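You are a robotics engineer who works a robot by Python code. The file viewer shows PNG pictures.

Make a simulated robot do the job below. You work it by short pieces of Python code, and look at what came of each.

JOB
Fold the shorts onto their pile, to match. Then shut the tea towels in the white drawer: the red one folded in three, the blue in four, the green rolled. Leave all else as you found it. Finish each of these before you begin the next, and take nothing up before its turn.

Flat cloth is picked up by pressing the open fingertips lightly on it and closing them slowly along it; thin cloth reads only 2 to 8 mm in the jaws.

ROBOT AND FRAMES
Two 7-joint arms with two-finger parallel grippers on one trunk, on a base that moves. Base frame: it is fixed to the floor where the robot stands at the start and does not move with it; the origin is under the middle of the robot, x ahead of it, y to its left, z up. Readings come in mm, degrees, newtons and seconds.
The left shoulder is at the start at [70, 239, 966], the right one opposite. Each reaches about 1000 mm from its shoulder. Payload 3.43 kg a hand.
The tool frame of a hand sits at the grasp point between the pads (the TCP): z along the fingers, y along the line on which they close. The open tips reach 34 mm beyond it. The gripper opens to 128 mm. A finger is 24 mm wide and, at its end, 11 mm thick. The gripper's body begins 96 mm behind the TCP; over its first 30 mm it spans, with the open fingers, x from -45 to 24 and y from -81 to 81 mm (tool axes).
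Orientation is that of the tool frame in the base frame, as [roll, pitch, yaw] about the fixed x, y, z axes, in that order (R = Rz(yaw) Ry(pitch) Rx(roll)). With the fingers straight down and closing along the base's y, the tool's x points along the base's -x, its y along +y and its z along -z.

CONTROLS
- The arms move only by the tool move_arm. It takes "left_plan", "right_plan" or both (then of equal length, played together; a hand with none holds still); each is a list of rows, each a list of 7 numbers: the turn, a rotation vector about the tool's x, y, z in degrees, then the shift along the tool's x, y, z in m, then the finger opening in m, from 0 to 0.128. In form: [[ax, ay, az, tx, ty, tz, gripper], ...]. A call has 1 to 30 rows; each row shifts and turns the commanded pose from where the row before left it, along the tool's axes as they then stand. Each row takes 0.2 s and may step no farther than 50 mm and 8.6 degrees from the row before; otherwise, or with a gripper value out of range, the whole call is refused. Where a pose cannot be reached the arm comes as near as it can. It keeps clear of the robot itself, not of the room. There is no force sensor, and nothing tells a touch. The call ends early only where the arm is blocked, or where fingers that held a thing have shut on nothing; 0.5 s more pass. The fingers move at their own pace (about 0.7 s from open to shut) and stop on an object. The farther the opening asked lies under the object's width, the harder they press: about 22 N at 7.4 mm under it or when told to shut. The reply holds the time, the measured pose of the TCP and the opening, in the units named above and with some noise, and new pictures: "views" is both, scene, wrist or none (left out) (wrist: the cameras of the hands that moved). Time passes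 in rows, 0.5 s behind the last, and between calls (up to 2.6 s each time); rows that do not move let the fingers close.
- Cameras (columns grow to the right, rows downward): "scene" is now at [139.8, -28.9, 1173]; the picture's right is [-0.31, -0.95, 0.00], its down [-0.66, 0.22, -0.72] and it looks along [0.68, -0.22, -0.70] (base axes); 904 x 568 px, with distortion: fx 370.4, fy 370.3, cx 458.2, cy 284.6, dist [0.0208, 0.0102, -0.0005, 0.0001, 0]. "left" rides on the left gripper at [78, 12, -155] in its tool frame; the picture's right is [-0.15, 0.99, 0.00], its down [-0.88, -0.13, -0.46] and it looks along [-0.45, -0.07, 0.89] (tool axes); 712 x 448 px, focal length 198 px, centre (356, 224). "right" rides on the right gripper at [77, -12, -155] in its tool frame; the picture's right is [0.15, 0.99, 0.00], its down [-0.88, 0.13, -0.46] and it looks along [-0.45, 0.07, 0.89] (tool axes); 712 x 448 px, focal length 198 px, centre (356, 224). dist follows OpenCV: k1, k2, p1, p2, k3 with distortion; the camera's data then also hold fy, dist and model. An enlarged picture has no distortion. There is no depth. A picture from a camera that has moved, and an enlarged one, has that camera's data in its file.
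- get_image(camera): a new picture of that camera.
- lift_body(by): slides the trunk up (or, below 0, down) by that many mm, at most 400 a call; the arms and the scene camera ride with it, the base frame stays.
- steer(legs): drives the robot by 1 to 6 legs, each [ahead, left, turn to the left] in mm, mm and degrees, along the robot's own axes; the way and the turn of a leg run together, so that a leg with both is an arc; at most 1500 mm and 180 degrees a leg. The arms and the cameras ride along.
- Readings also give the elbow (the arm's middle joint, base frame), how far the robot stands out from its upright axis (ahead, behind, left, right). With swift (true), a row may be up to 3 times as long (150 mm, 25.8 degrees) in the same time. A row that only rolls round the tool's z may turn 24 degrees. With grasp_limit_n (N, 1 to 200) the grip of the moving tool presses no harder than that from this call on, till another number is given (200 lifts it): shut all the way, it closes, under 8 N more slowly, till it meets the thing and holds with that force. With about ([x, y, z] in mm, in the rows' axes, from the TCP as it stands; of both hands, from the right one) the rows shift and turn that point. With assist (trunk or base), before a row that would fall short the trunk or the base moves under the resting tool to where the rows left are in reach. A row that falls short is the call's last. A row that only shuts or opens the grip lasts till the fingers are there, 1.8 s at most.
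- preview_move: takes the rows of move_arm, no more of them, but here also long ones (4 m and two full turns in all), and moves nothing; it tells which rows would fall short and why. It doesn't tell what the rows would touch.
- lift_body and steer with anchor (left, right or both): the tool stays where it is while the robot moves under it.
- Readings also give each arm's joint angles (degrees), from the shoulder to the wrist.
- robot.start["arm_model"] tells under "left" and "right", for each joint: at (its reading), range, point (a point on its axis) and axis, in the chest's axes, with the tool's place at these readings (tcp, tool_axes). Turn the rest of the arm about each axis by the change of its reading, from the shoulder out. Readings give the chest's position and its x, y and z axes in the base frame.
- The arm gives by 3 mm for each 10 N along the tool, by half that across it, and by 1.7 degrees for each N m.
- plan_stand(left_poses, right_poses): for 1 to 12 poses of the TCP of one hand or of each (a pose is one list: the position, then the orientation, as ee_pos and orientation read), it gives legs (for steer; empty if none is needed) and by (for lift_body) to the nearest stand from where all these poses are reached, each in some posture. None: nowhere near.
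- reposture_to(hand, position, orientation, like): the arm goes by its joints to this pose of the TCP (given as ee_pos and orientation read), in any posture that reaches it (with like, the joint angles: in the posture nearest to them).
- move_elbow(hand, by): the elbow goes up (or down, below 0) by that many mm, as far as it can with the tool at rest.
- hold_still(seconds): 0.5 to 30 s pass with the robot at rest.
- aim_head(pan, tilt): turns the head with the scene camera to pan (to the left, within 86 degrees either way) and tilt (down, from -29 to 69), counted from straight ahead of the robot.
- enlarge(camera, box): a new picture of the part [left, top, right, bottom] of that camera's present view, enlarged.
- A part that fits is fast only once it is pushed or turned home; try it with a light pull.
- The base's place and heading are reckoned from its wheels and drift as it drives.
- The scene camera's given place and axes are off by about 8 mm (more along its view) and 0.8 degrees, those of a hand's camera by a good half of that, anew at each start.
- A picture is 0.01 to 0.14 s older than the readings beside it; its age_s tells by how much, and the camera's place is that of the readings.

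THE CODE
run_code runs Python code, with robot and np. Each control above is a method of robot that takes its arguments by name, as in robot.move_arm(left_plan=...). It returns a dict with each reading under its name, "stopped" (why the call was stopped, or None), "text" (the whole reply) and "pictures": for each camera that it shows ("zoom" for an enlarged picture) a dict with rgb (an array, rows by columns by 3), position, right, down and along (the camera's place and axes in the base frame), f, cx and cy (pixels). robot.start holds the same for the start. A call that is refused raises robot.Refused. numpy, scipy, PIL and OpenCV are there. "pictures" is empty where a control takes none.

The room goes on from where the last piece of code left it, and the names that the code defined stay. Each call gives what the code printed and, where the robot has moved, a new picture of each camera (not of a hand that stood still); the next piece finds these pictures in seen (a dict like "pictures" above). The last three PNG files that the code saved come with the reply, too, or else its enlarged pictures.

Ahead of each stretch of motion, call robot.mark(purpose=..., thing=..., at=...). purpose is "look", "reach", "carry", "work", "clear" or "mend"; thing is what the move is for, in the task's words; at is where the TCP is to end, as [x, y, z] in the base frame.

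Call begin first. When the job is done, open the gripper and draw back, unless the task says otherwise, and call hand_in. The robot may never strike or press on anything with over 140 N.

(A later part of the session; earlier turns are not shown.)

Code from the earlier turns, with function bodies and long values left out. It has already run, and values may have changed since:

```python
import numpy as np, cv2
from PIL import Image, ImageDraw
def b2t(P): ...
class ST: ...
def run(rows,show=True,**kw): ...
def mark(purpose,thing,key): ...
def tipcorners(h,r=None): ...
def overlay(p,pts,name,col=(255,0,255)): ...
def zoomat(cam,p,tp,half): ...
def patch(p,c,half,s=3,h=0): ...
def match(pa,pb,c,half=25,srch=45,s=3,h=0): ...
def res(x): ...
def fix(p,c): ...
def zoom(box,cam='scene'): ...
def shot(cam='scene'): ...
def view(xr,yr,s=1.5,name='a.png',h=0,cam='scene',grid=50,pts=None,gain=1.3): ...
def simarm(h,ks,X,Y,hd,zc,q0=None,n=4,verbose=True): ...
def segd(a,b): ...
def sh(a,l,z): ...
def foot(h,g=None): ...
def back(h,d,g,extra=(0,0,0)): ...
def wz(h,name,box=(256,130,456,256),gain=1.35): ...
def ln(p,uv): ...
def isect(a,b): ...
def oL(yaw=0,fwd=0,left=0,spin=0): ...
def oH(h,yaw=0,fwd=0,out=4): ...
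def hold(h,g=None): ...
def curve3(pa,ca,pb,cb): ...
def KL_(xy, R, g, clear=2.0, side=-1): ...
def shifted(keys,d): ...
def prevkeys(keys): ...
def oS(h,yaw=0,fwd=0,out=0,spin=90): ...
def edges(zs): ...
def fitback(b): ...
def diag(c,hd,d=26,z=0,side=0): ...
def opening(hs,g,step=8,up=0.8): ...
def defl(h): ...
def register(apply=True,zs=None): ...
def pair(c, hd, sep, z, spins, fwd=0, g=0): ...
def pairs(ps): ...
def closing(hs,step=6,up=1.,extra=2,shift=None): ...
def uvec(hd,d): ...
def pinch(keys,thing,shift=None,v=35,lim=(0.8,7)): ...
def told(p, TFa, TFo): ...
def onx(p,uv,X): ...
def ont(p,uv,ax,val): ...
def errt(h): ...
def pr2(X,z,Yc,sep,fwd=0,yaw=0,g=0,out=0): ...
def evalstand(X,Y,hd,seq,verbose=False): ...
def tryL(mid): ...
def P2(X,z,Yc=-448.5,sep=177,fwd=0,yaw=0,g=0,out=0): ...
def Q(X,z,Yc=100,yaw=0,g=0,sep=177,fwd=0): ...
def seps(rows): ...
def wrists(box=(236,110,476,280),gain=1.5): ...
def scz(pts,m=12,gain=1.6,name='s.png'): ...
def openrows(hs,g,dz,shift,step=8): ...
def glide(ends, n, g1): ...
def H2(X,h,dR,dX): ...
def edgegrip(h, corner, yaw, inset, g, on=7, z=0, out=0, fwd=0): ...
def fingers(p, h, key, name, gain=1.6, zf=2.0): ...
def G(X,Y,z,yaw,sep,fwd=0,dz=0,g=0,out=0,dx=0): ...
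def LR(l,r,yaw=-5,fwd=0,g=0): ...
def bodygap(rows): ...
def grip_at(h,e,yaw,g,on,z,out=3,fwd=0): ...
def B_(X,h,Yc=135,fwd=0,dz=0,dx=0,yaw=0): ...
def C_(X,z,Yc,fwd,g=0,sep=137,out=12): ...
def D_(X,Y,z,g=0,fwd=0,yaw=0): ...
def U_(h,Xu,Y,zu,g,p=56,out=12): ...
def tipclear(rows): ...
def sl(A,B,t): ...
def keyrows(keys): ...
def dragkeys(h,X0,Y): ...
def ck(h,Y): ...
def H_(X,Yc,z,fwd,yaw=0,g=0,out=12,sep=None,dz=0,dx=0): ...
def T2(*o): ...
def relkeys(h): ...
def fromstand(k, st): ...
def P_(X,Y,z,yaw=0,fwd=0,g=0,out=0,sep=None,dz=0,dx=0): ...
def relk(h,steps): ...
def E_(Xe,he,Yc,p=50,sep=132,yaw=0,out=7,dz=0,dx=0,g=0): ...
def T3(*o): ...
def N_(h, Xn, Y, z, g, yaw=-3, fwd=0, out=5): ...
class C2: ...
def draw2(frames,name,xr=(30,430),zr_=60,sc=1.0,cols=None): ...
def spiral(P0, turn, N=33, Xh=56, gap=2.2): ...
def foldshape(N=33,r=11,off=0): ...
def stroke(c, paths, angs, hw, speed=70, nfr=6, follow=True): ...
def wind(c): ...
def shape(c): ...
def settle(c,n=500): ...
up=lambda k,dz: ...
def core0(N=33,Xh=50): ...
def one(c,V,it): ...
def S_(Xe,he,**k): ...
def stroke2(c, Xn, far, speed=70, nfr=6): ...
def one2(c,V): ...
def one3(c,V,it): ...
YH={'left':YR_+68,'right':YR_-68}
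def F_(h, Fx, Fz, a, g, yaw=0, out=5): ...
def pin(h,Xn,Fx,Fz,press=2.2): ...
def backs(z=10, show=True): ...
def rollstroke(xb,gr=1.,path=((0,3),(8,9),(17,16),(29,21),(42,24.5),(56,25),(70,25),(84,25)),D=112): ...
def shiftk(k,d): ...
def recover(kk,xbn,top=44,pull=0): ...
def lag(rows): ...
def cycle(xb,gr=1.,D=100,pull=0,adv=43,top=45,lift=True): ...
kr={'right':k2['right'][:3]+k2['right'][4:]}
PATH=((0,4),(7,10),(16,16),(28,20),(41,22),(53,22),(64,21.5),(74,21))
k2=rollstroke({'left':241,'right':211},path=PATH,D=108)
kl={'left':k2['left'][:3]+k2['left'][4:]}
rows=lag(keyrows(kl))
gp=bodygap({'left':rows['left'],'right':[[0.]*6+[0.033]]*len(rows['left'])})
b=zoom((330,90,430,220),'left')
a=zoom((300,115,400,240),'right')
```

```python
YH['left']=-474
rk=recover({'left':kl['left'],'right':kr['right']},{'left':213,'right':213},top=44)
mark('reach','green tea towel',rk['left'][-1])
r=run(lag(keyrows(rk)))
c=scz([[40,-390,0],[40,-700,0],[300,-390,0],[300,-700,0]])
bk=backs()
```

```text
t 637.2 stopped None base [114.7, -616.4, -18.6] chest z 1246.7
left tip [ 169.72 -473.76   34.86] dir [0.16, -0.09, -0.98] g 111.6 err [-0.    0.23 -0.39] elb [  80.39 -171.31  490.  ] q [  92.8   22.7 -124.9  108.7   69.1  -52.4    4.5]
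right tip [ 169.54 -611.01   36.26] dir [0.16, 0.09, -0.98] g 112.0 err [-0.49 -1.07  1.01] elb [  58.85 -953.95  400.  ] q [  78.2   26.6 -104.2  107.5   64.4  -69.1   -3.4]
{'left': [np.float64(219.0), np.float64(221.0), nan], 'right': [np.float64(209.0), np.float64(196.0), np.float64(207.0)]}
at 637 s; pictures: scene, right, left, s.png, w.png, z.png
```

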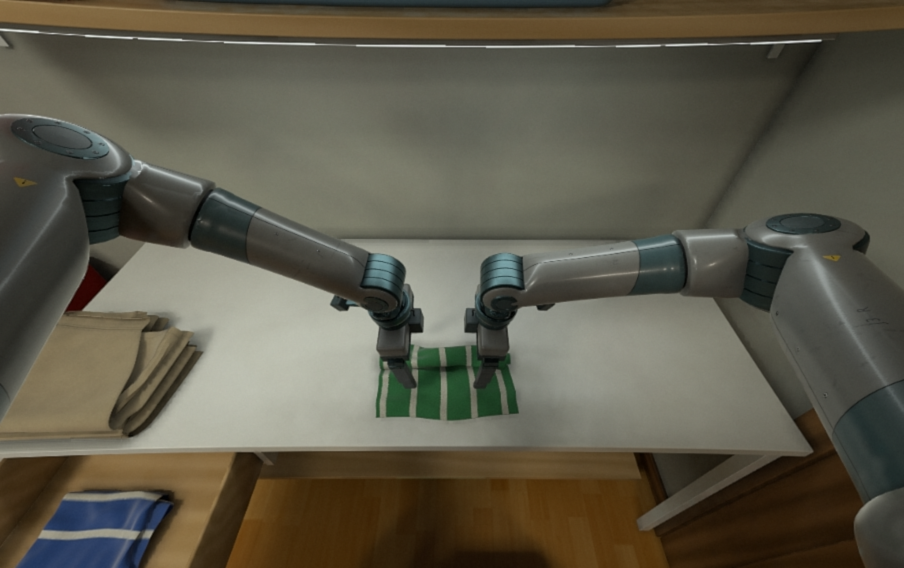

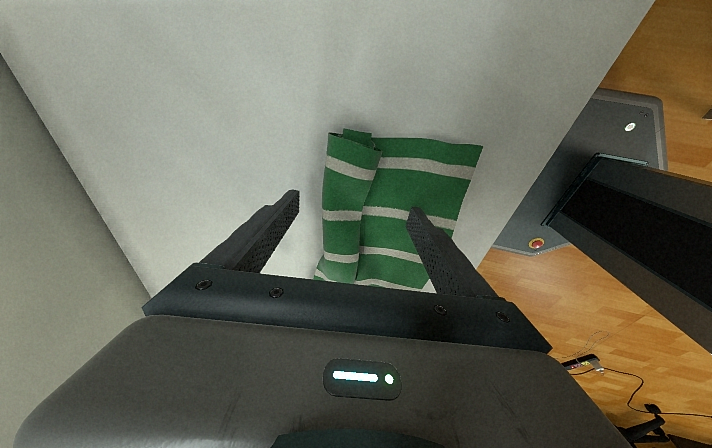

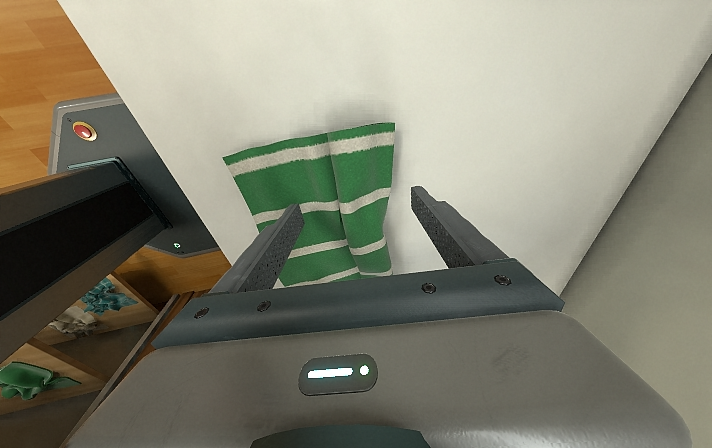

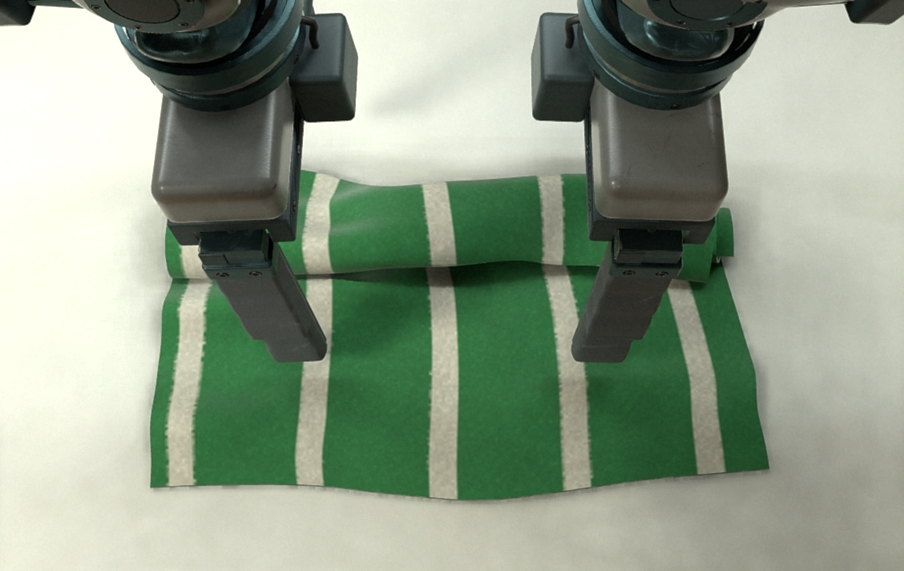

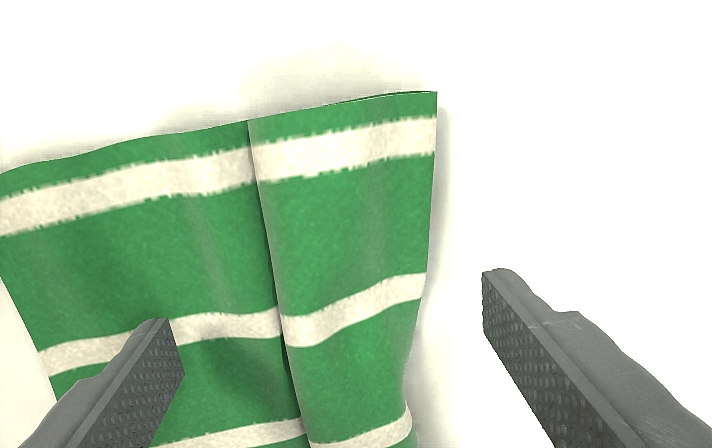

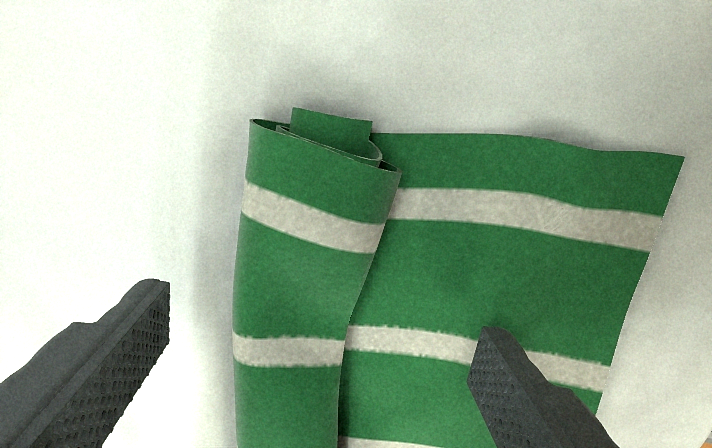

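```python
c=scz([[140,-440,0],[140,-640,0],[235,-440,0],[235,-640,0]],m=4,gain=1.7)
b=zoom((300,150,420,285),'left'); Image.fromarray(np.clip(b['rgb']*1.15,0,255).astype(np.uint8)).save('w.png')
a=zoom((290,150,410,285),'right'); Image.fromarray(np.clip(a['rgb']*2.0,0,255).astype(np.uint8)).save('z.png')
```

```text
at 637 s; pictures: s.png, w.png, z.png
```

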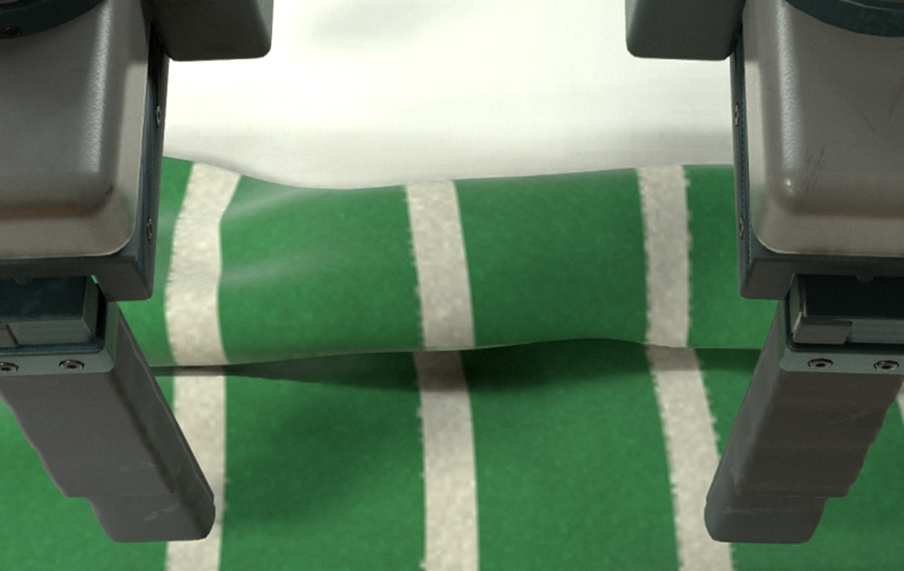

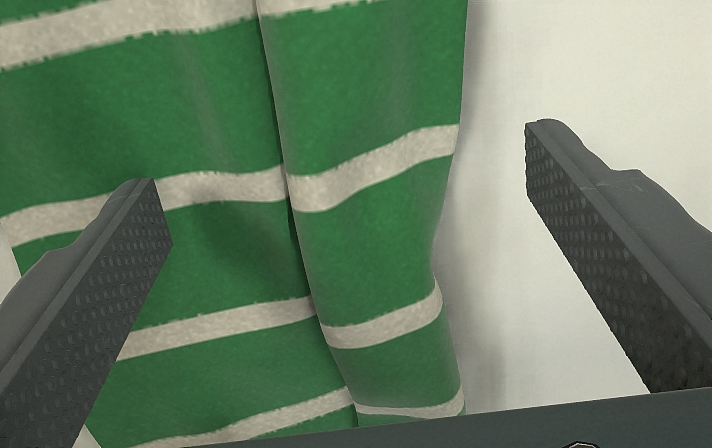

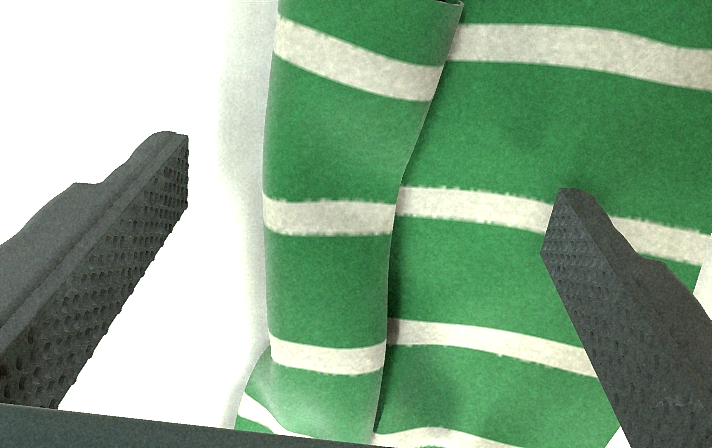

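```python
def ray_t(p,uv):
    o=b2t(p['position']); q=ont(p,uv,2,0.); d=q-o; return o,d/np.linalg.norm(d)
def curve3(pa,ca,pb,cb):
    cb=np.array(cb,float); t=np.linspace(0,len(cb)-1,80); cb=np.c_[np.interp(t,range(len(cb)),cb[:,0]),np.interp(t,range(len(cb)),cb[:,1])]
    rb=[ray_t(pb,u) for u in cb]; out=[]
    for u in ca:
        o,d=ray_t(pa,u); best=None
        for o2,d2 in rb:
            s=np.linalg.lstsq(np.c_[d,-d2],o2-o,rcond=None)[0]; x1=o+s[0]*d; x2=o2+s[1]*d2; e=np.linalg.norm(x1-x2)
            if best is None or e<best[0]: best=(e,(x1+x2)/2)
        out.append(np.r_[best[1],best[0]])
    return np.round(out,1)
print('stripe3'); print(curve3(b,[(323,324),(350,324),(380,316),(410,304),(436,287)],a,[(384,368),(360,374),(330,374),(300,370),(272,362)]))
print('stripe3 body'); print(curve3(b,[(200,318),(260,305),(300,297)],a,[(590,376),(500,355),(440,345),(388,344)]))
print('stripe4'); print(curve3(b,[(358,402),(385,407),(415,408),(440,404),(458,392)],a,[(392,232),(360,235),(320,236),(290,234),(266,226)]))
print('stripe2'); print(curve3(a,[(246,393),(262,405),(285,424),(305,434)],b,[(455,153),(420,163),(380,180),(345,200),(320,211),(295,209)]))
```

```text
stripe3
[[ 155.9 -532.7   27.3    0.1]
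 [ 165.3 -531.9   31.8    0.1]
 [ 176.2 -530.3   33.1    0.2]
 [ 187.8 -528.7   32.2    0.2]
 [ 197.3 -526.    29.1    2.4]]
stripe3 body
[[ 109.8 -534.6    4.2    0.4]
 [ 133.4 -533.9    5.5    0.3]
 [ 149.7 -532.1    8.6    0.2]]
stripe4
[[ 163.5 -586.4   16.4    0. ]
 [ 173.7 -586.4   22.5    0.3]
 [ 185.5 -586.    27.3    0.1]
 [ 195.8 -585.7   28.6    0.1]
 [ 203.9 -584.4   25.5    1.2]]
stripe2
[[ 211.4 -485.4    9.1    0.4]
 [ 203.  -484.1   12.7    0.1]
 [ 190.2 -483.1   19.2    0.2]
 [ 180.3 -483.9   22.8    0.3]]
at 637 s; pictures: none, as the robot has not moved
```

```python
YH={'left':-466,'right':-612}
def stroke2h(xb,paths,Xn,lead=7):
    kk={}
    for h in YH:
        x=xb[h]; k0=pin(h,Xn[h],x+lead,0)
        kk[h]=[shiftk(k0,[0,0,22]),shiftk(k0,[0,0,8]),k0]+[pin(h,Xn[h],x-f,z) for f,z in paths[h]]
    return kk
paths={'left':((0,2),(9,8),(20,15),(34,20),(49,23),(63,23.5),(77,23.5),(91,23)),'right':((0,4),(7,10),(16,16),(28,21),(41,23),(54,23.5),(67,23.5),(81,23))}
kk=stroke2h({'left':220,'right':210},paths,{'left':102,'right':99},lead=6)
rows=lag(keyrows(kk)); print(np.round(rows['left'],3)); print(bodygap(rows))
mark('work','green tea towel',kk['left'][-1])
r=run(rows)
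c=scz([[20,-390,0],[20,-700,0],[260,-390,0],[260,-700,0]])
bk=backs()
```

```text
[[ 7.67  0.   -0.67  0.01 -0.    0.01  0.11]
 [ 0.    0.    0.    0.   -0.    0.01  0.12]
 [ 0.    0.    0.    0.   -0.    0.01  0.12]
 [ 0.    0.    0.   -0.   -0.   -0.    0.12]
 [-0.61 -0.    0.05 -0.   -0.01 -0.    0.12]
 [-3.84 -0.    0.34 -0.   -0.01 -0.    0.11]
 [-3.79 -0.    0.33 -0.   -0.01 -0.    0.1 ]
 [-3.81 -0.    0.33 -0.   -0.01 -0.    0.09]
 [-3.14 -0.    0.28 -0.   -0.01 -0.    0.07]
 [-4.2  -0.    0.37 -0.   -0.01 -0.    0.06]
 [-6.35 -0.    0.56 -0.   -0.01 -0.    0.04]
 [ 0.    0.    0.    0.    0.    0.    0.03]]
45.0
t 640.7 stopped None base [114.7, -616.4, -18.6] chest z 1244.0
left tip [ 114.17 -465.67   15.46] dir [0.46, -0.08, -0.89] g 29.0 err [-1.25  0.56  1.72] elb [  71.86 -161.5   422.  ] q [  83.6   24.  -126.9  126.5   30.5  -71.9   31.8]
right tip [ 114.14 -613.01   15.93] dir [0.43, 0.09, -0.9] g 32.5 err [-0.29 -1.01  2.28] elb [  45.25 -957.41  356.  ] q [  72.5   26.9 -111.1  124.4   33.2  -78.7   18.5]
{'left': [np.float64(173.0), np.float64(126.0), np.float64(176.0)], 'right': [np.float64(181.0), np.float64(182.0), np.float64(182.0)]}
at 641 s; pictures: scene, right, left, s.png, w.png, z.png
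```

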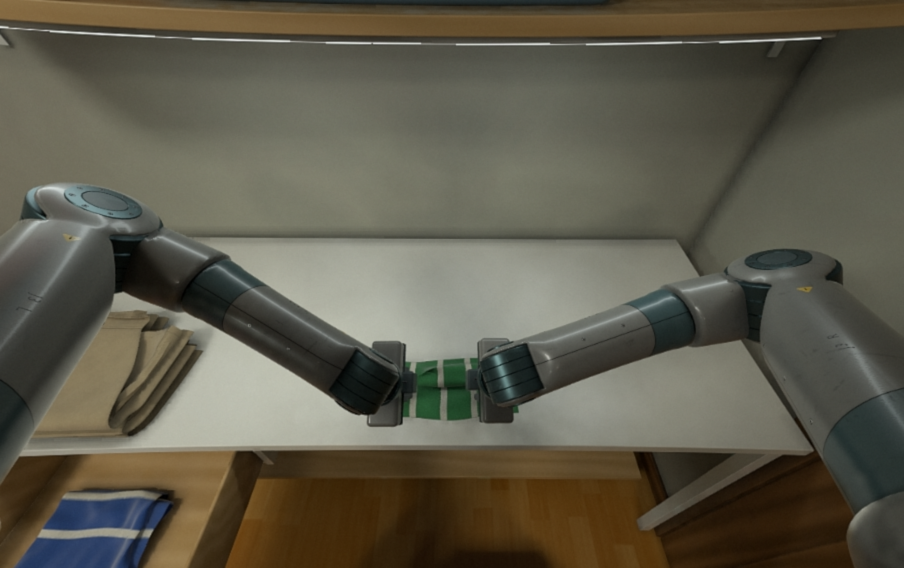

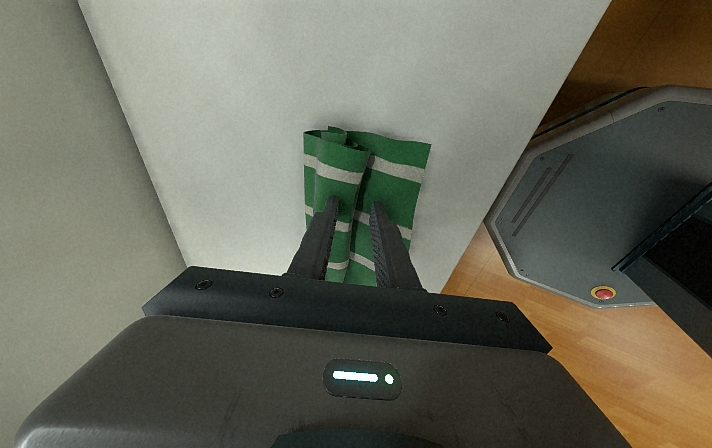

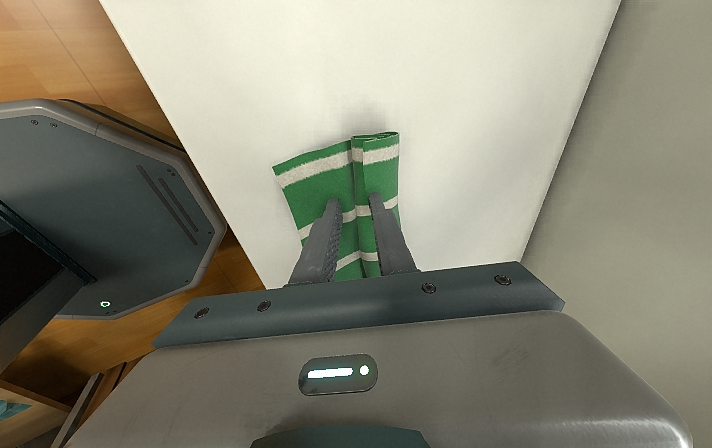

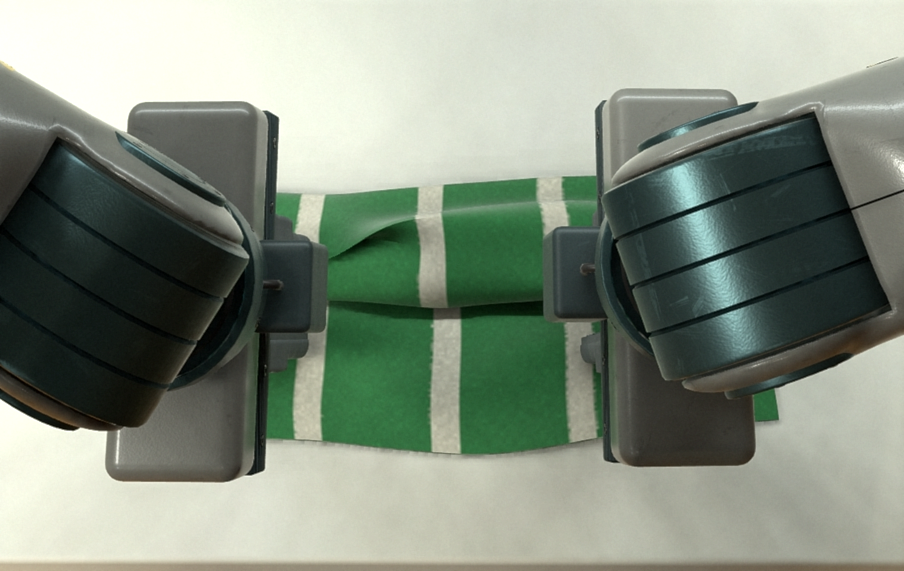

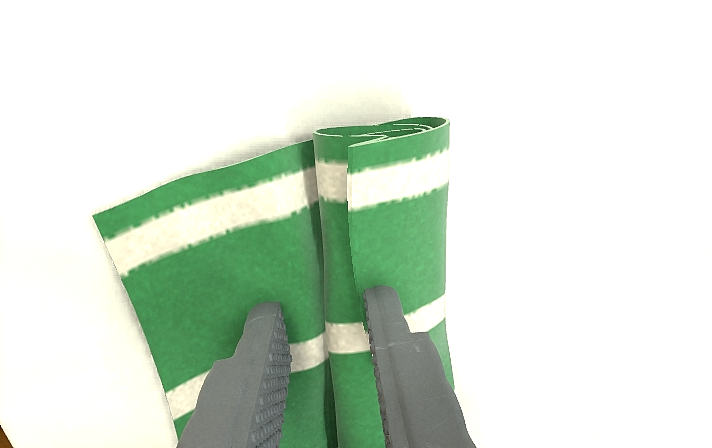

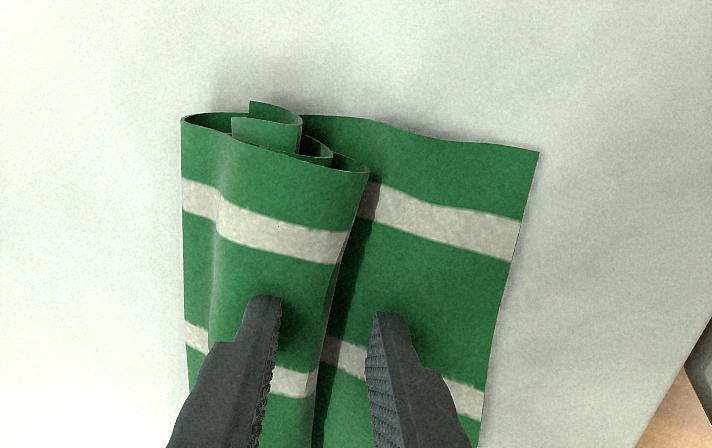

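```python
rk=recover(kk,{'left':176,'right':182},top=46)
mark('reach','green tea towel',rk['left'][-1])
r=run(lag(keyrows(rk)))
c=scz([[20,-390,0],[20,-700,0],[240,-390,0],[240,-700,0]])
bk=backs()
```

```text
t 642.2 stopped None base [114.7, -616.4, -18.6] chest z 1245.5
left tip [ 132.61 -465.68   37.56] dir [0.16, -0.08, -0.98] g 112.0 err [-0.11  0.28  0.31] elb [  76.92 -160.87  492.  ] q [  93.3   24.1 -126.   115.7   64.3  -54.2   11.4]
right tip [ 138.56 -612.8    37.76] dir [0.16, 0.09, -0.98] g 112.0 err [-0.44 -0.64  0.51] elb [  59.17 -958.06  404.  ] q [  79.1   27.1 -106.3  113.2   62.1  -70.     2.1]
{'left': [np.float64(179.0), np.float64(140.0), np.float64(181.0)], 'right': [np.float64(180.0), np.float64(178.0), np.float64(180.0)]}
at 642 s; pictures: scene, right, left, s.png, w.png, z.png
```

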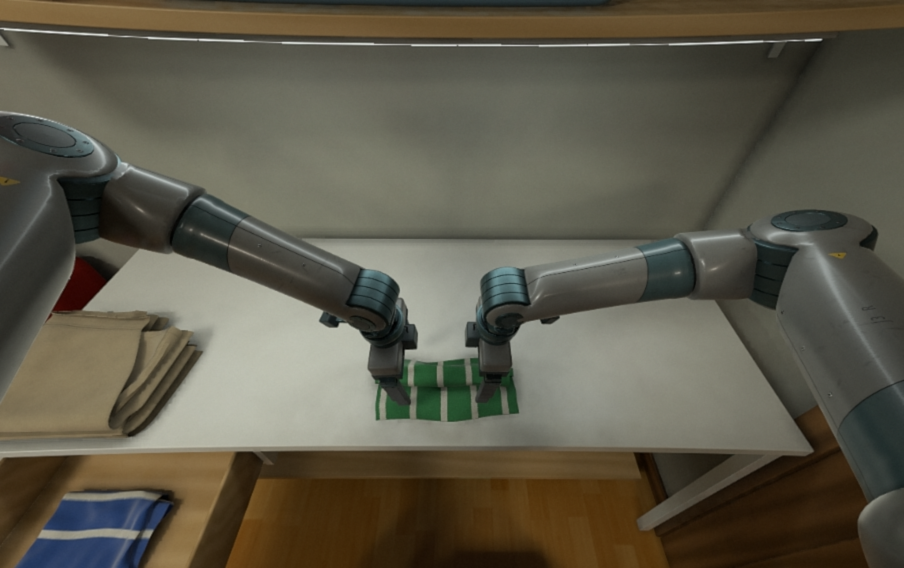

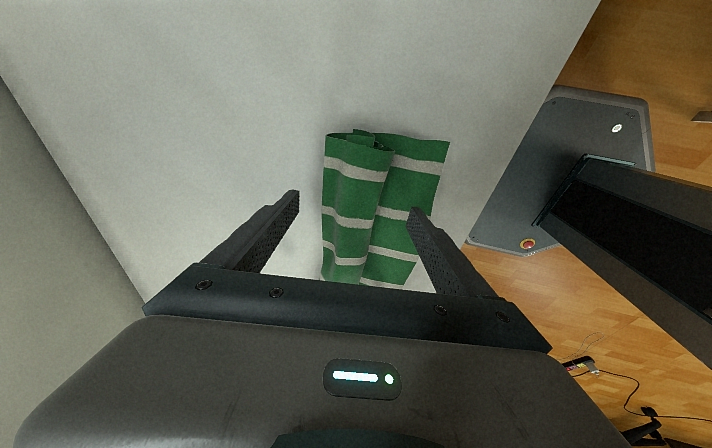

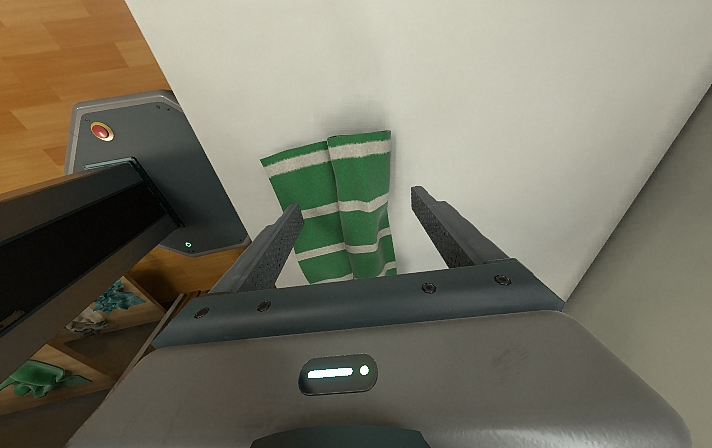

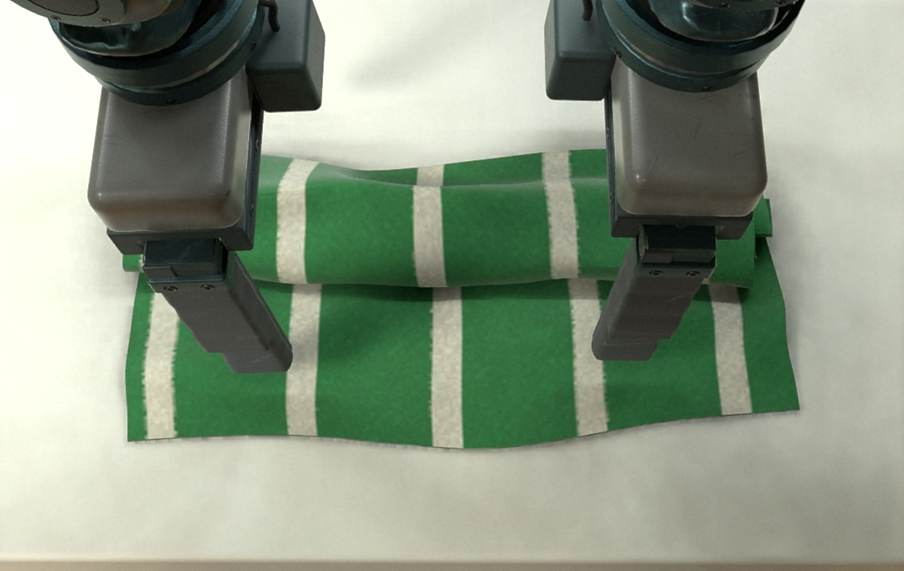

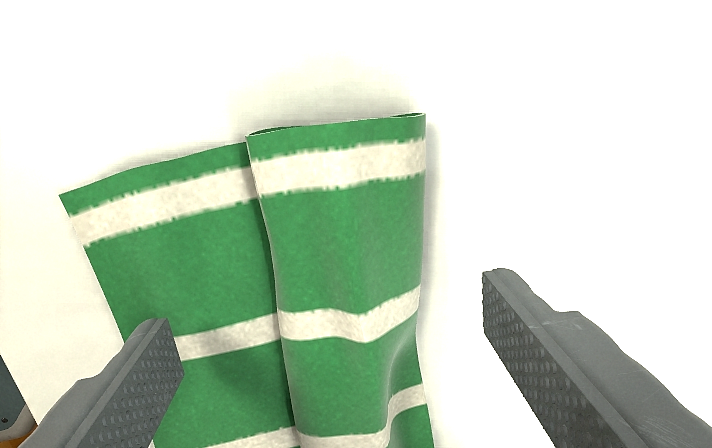

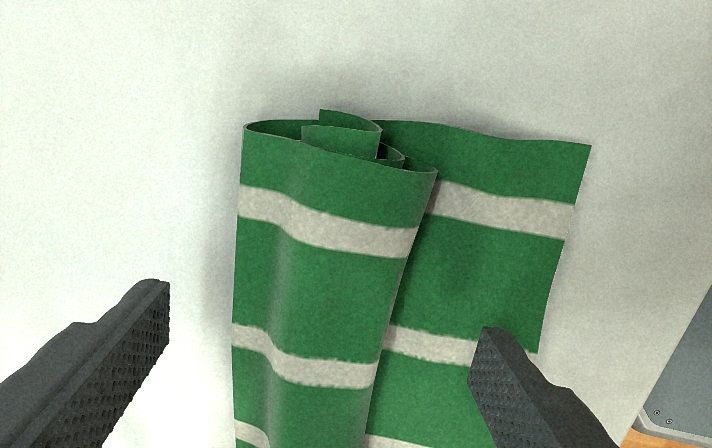

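```python
import time
a=zoom((315,112,405,168),'right'); Image.fromarray(np.clip(a['rgb']*2.2,0,255).astype(np.uint8)).save('z.png')
b=zoom((315,112,405,168),'left'); Image.fromarray(np.clip(b['rgb']*1.3,0,255).astype(np.uint8)).save('w.png')
c=scz([[100,-650,0],[100,-700,0],[200,-650,0],[200,-700,0]],m=6,gain=1.9)
```

```text
at 642 s; pictures: z.png, w.png, s.png
```

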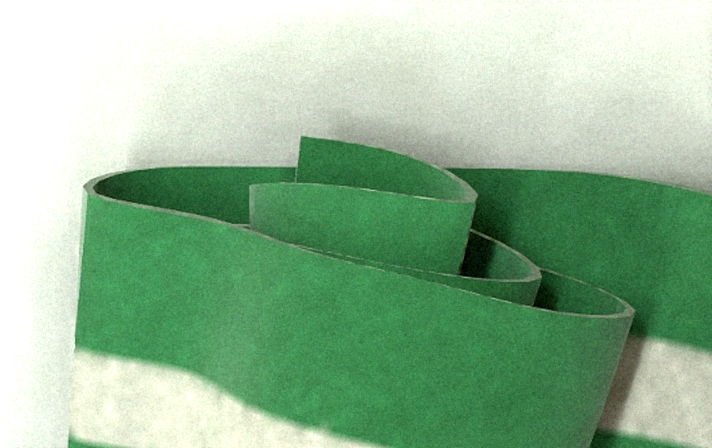

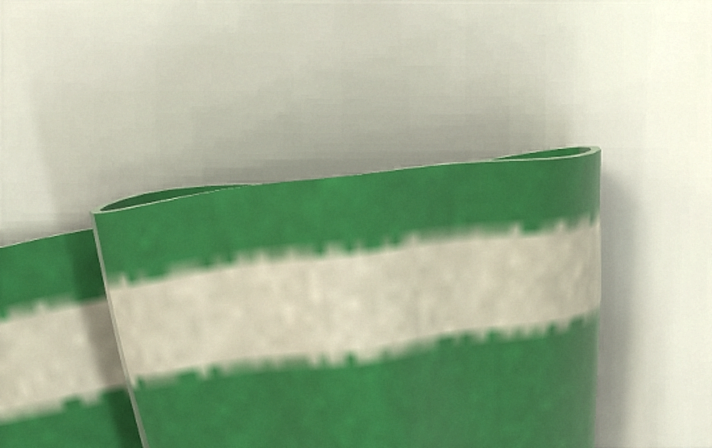

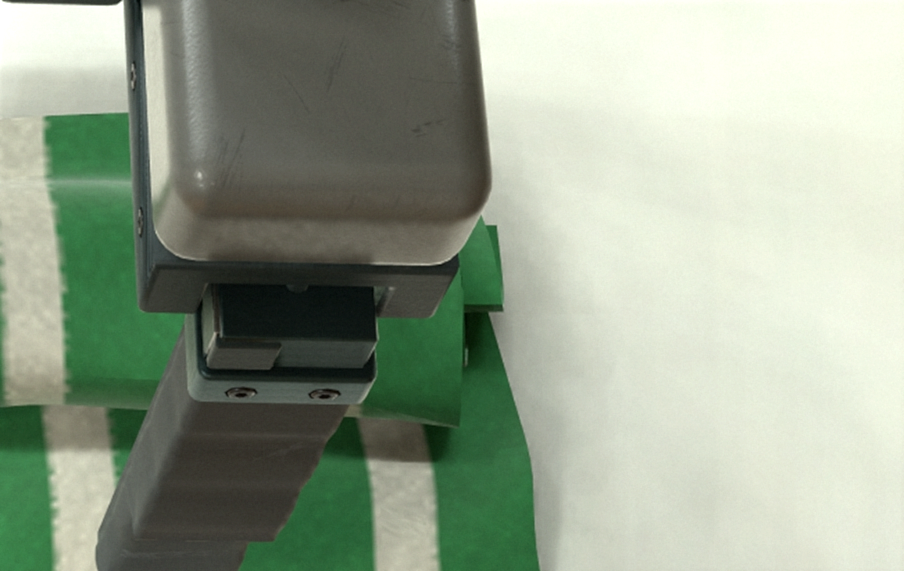

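```python
from scipy.interpolate import splprep,splev
def present(N=33):
    P=np.array([(55,.75),(90,.75),(130,.75),(165,.75),(175,1.5),(180,6),(174,12),(162,17),(152,28),(138,32),(122,28),(111,20),(113,11),(124,4),(140,3.2),(152,5),(158,13),(151,24),(138,28.5),(126,24),(121,16),(127,8),(140,6),(150,8),(154,14),(148,21),(138,24),(130,20),(129,13),(137,9.5),(148,12)],float)
    tck,_=splprep(P.T,s=0,k=2); pts=np.array(splev(np.linspace(0,1,4000),tck)).T; pts[:,1]=np.maximum(pts[:,1],.75)
    print('len',np.linalg.norm(np.diff(pts,axis=0),axis=1).sum())
    out=[pts[0]]; L=403/(N-1); j=0
    for i in range(N-1):
        while j<len(pts)-1 and np.linalg.norm(pts[j]-out[-1])<L: j+=1
        dv=pts[j]-out[-1]; out.append(out[-1]+dv/np.linalg.norm(dv)*L)
    return np.array(out)
def run2(c,keys,speed=70,nfr=6,x0=30):
    # keys: B x K x (tipX,tipZ,pitch,g) or K x 4
    keys=np.array(keys,float); 
    if keys.ndim==2: keys=np.repeat(keys[None],c.B,0)
    d=np.abs(np.diff(keys,axis=1)); seg=np.maximum.reduce([np.hypot(d[...,0],d[...,1]),d[...,2]*.6,d[...,3]*.7]).max(0)+1e-3
    tt=np.r_[0,np.cumsum(seg/speed)]; n=int(tt[-1]/c.dt); fr=[]; hw=np.full(c.B,5.5); prv=None; c.Sf={}
    for i in range(n):
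        t=i*c.dt; j=min(np.searchsorted(tt,t,side='right')-1,len(seg)-1); k=keys[:,j]+(keys[:,j+1]-keys[:,j])*(t-tt[j])/(tt[j+1]-tt[j])
        a=np.radians(k[:,2]); ex=np.c_[np.cos(a),np.sin(a)]; cs=[k[:,:2]+s*(k[:,3:4]/2+5.5)*ex for s in(1,-1)]
        vs=[np.zeros((c.B,2))]*2 if prv is None else [(x-y)/c.dt for x,y in zip(cs,prv)]; prv=cs
        fg=[(cs[0],a,hw,vs[0]),(cs[1],a,hw,vs[1])]; c.step(fg)
        if i%(n//nfr)==n//nfr-1: fr.append((c.x.copy(),fg,np.full(c.B,x0)))
    return fr
PAR=[(600,1,30,.4,.5,1.),(500,1,80,.4,.5,1.),(400,1,120,.4,.5,1.),(600,1,30,.4,.25,1.),(500,1,80,.4,.25,1.),(900,1,80,.4,.35,1.),(500,1,80,.6,.9,1.)]
def fresh(par=PAR,N=33):
    x=present(N); c=C2(np.repeat(x[None],len(par),0),*np.array(par).T); return c
t=time.time(); c=fresh(); f0=[(c.x.copy(),[],np.full(c.B,30))]; settle(c,1200); f0+=[(c.x.copy(),[],np.full(c.B,30))]; print(time.time()-t,shape(c),wind(c))
draw2(f0,'m.png',xr=(30,230),zr_=50,sc=2)
```

```text
len 420.2514734642706
0.7457506656646729 (array([180.66, 180.61, 180.67, 180.78, 180.56, 179.75, 180.66]), array([111.52, 111.27, 110.91, 111.5 , 111.27, 112.36, 111.25]), array([27.57, 27.29, 26.5 , 25.41, 27.46, 29.44, 27.08])) [1047. 1059. 1066.  953. 1051.  961. 1065.]
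at 642 s; pictures: m.png
```

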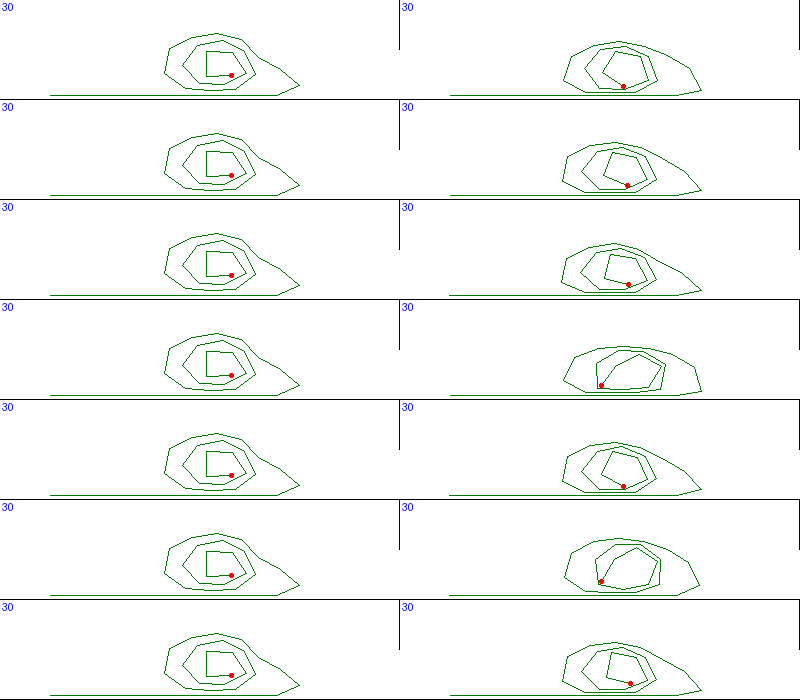

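```python
import copy
c0=c
def ck(cx,cz,p,g,ext=12):
    a=np.radians(p); return [cx+ext*np.sin(a),cz-ext*np.cos(a),p,g]
def gturn(c,cx,cz,p0,p1,g0,g1,dx,dz,ext=10,nfr=5,gr=14,x0=30):
    ks=[ck(cx,cz,p0,g0,ext-30),ck(cx,cz,p0,g0,ext),ck(cx,cz,p0,g1,ext)]
    for t in np.linspace(0,1,7)[1:]: ks.append(ck(cx+dx*t,cz+dz*min(1,t*1.5),p0+(p1-p0)*t,g1,ext))
    f=run2(c,ks,nfr=nfr,x0=x0)
    a=np.radians(p1); cx+=dx; cz+=dz; o=np.array([np.cos(a),np.sin(a)])*gr/2
    ks=[ck(cx,cz,p1,g1,ext),ck(cx+o[0],cz+o[1],p1,g1+gr,ext),ck(cx+o[0],cz+o[1],p1,g1+gr,ext-35)]
    f+=run2(c,ks,nfr=2,x0=x0); settle(c,500); f+=[(c.x.copy(),[],np.full(c.B,x0))]
    print(np.round(shape(c)),wind(c),c.x[:,0,0].round()); return f
c=copy.deepcopy(c0)
f=gturn(c,136,20,8,50,62,28,35,9,ext=10,x0=40)
draw2(f,'m.png',xr=(40,220),zr_=70,sc=1.1)
c1=c
c=copy.deepcopy(c0)
far=np.array([[(187,20),(187,1)]+[(180-f,z) for f,z in ((0,4),(7,10),(16,16),(28,21),(41,24),(54,24.5),(67,24.5),(81,24))]]*c.B,float)
f=stroke2(c,np.full(c.B,68.),far,nfr=7); settle(c,600); f+=[(c.x.copy(),[],np.full(c.B,48))]
print(np.round(shape(c)),wind(c),c.x[:,0,0].round())
draw2(f,'m2.png',xr=(40,200),zr_=60,sc=1.2)
```

```text
[[217. 213. 210. 205. 208. 216. 225.]
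 [164. 162. 166. 151. 164. 163. 161.]
 [ 24.  27.  32.  18.  30.  33.  26.]] [ 926.  989. 1041.  926. 1028.  932. 1062.] [66. 62. 63. 67. 57. 78. 87.]
[[149. 167. 180. 155. 168. 133. 176.]
 [ 79.  97. 110.  89.  98.  66. 106.]
 [ 23.  25.  24.  19.  25.  30.  25.]] [1096. 1070. 1077.  915. 1069. 1069. 1075.] [55. 55. 55. 55. 55. 55. 55.]
at 642 s; pictures: m.png, m2.png
```

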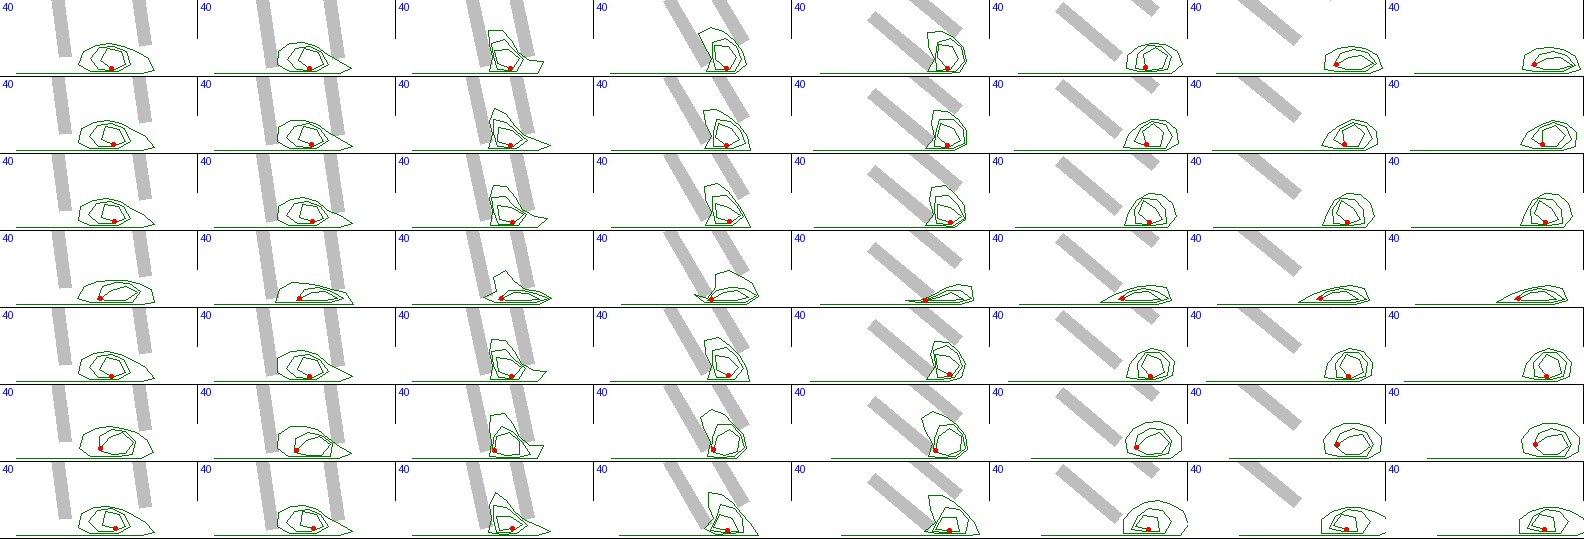

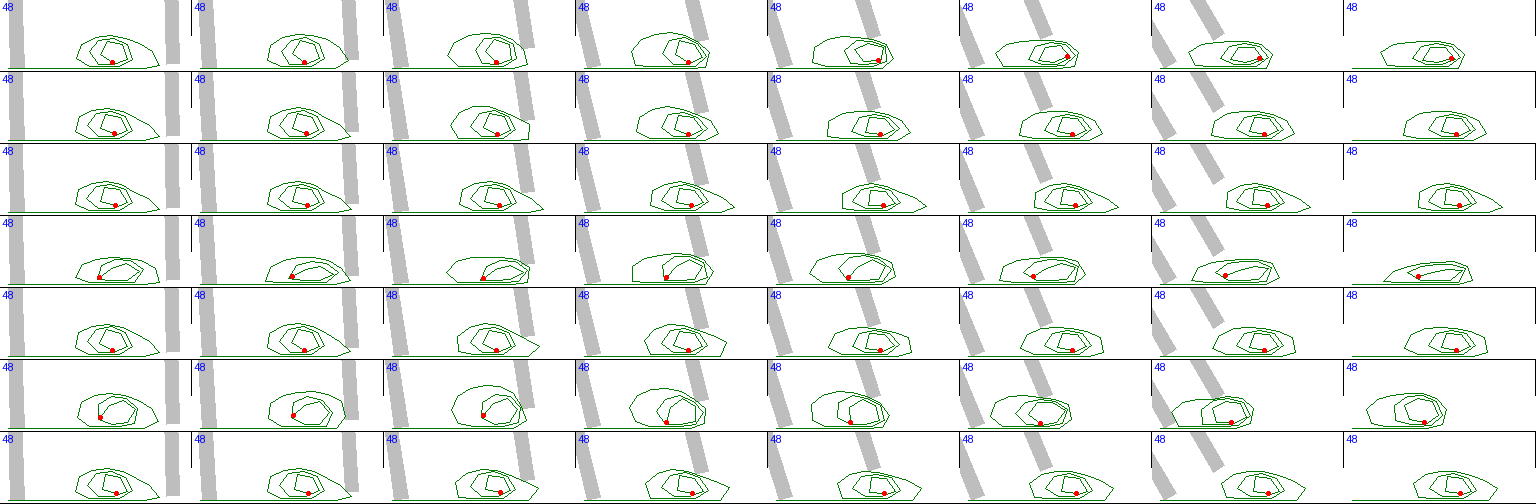

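```python
def flap(c,paths,speed=90,nfr=6,x0=40,node=1):
    paths=np.array(paths,float)
    if paths.ndim==2: paths=np.repeat(paths[None],c.B,0)
    paths=np.concatenate([c.x[:,node][:,None],paths],1)
    seg=np.linalg.norm(np.diff(paths,axis=1),axis=2).max(0); tt=np.r_[0,np.cumsum(seg/speed)]; n=int(tt[-1]/c.dt); fr=[]
    for i in range(n):
        t=i*c.dt; j=min(np.searchsorted(tt,t,side='right')-1,len(seg)-1); p=paths[:,j]+(paths[:,j+1]-paths[:,j])*(t-tt[j])/(tt[j+1]-tt[j])
        c.step(pins=[(node,p)])
        if i%(n//nfr)==n//nfr-1: fr.append((c.x.copy(),[],np.full(c.B,x0)))
    settle(c,600); fr+=[(c.x.copy(),[],np.full(c.B,x0))]; print(np.round(shape(c)),wind(c),c.x[:,0].round().T); return fr
c=copy.deepcopy(c0)
f=flap(c,[(78,30),(105,58),(140,66),(175,58),(205,45),(235,36)],x0=50)
draw2(f,'m.png',xr=(50,260),zr_=75,sc=1.0)
c=copy.deepcopy(c1)
f=flap(c,[(90,45),(125,85),(165,95),(200,80),(225,50),(238,25),(238,12)],x0=60)
draw2(f,'m2.png',xr=(60,270),zr_=100,sc=1.0)
```

```text
[[243. 243. 242. 244. 243. 243. 243.]
 [157. 159. 158. 158. 158. 159. 159.]
 [ 23.  27.  26.  26.  26.  28.  27.]] [ 948. 1046. 1080. 1045. 1076.  958. 1064.] [[243. 243. 242. 244. 243. 243. 243.]
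 [  1.   1.   1.   1.   1.   1.   1.]]
[[247. 247. 246. 247. 248. 247. 249.]
 [164. 163. 165. 162. 159. 169. 165.]
 [ 20.  20.  27.  25.  21.  33.  26.]] [1123. 1116. 1206. 1106. 1117. 1066. 1063.] [[247. 247. 246. 247. 248. 247. 249.]
 [  1.   1.   1.   1.   1.   1.   1.]]
at 642 s; pictures: m.png, m2.png
```

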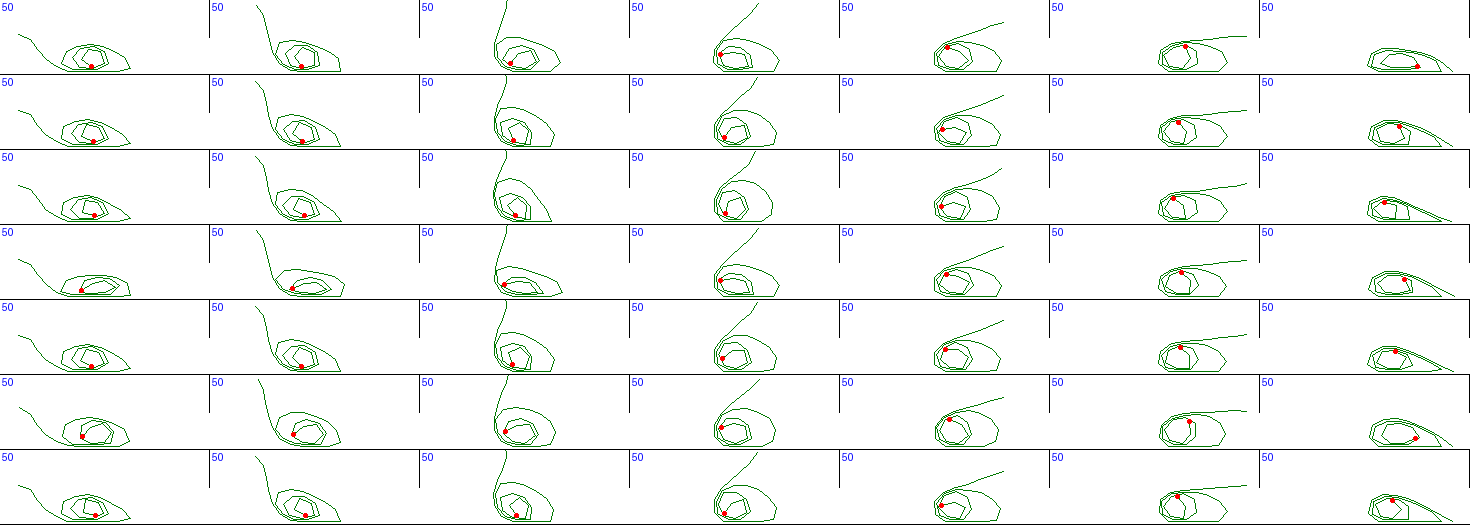

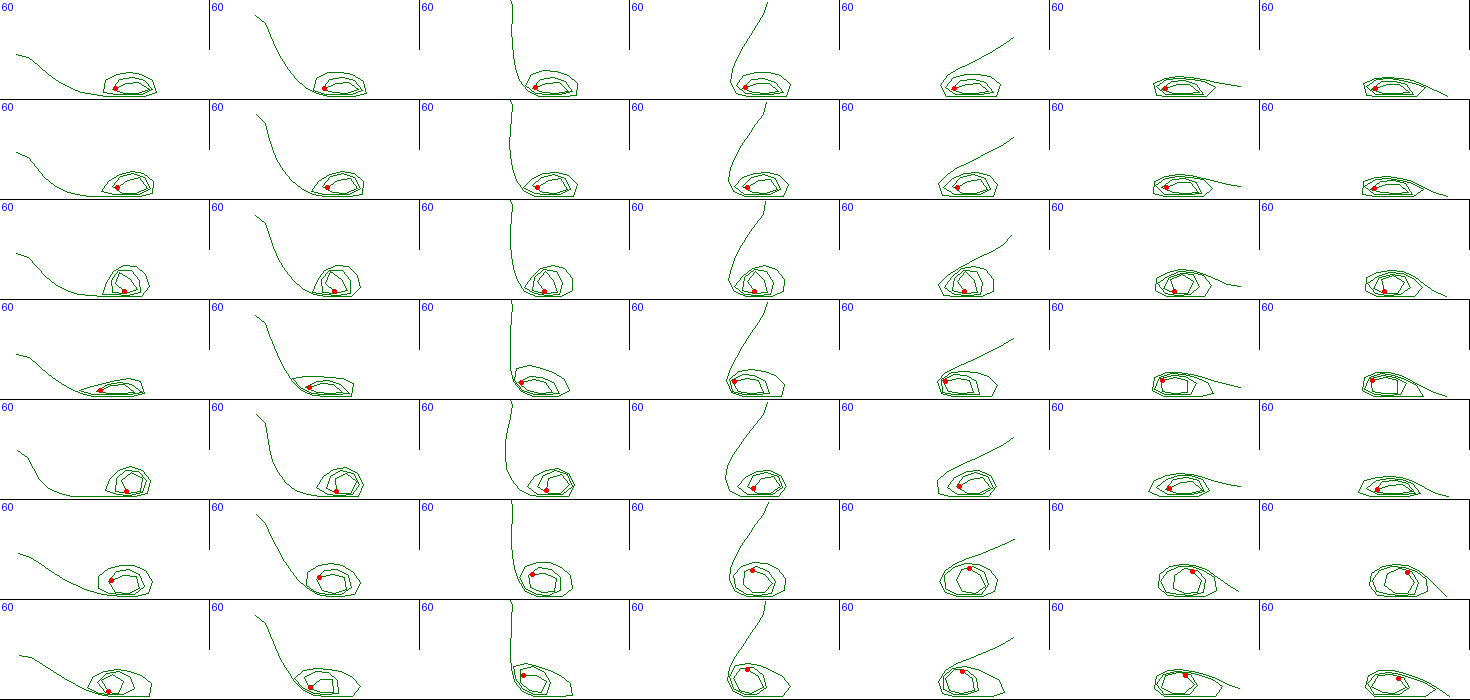

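```python
def pk(Xn,g,zf):
    a=np.arcsin((zf-.75)/(g+11)); zn=.75+11*np.sin(a); return [Xn+g/2*np.cos(a),zn+g/2*np.sin(a),np.degrees(a),g]
c=copy.deepcopy(c0)
f=run2(c,[np.add(pk(70,20,5),[0,5,0,0]),pk(70,20,5),pk(70,50,5),pk(70,80,5),pk(70,110,5)],nfr=6,x0=50)
f+=run2(c,[pk(70,110,5),pk(70,80,5)],nfr=1,x0=50); settle(c,600); f+=[(c.x.copy(),[],np.full(c.B,50))]
print(np.round(shape(c)),wind(c)); draw2(f,'m.png',xr=(50,260),zr_=55,sc=1.0); c2=c
c=copy.deepcopy(c0)
ks=[[137,45,6,62],[137,10,6,62],[135,10,6,27],[150,16,6,27],[185,18,6,27],[200,10,6,27],[200,10,6,60],[200,45,6,60]]
f=run2(c,ks,nfr=8,x0=50); settle(c,600); f+=[(c.x.copy(),[],np.full(c.B,50))]
print(np.round(shape(c)),wind(c),c.x[:,0,0].round()); draw2(f,'m2.png',xr=(50,250),zr_=65,sc=1.0); c3=c
```

```text
[[231. 225. 222. 229. 221. 227. 225.]
 [179. 179. 178. 182. 173. 178. 177.]
 [ 18.  26.  27.  19.  20.  23.  25.]] [ 924.  996. 1009.  927.  928.  927. 1010.]
[[219. 216. 221. 207. 218. 222. 218.]
 [160. 144. 158. 153. 159. 159. 145.]
 [ 16.  16.  20.  18.  21.  22.  17.]] [899. 905. 909. 920. 912. 901. 898.] [56. 56. 58. 56. 56. 59. 55.]
at 642 s; pictures: m.png, m2.png
```

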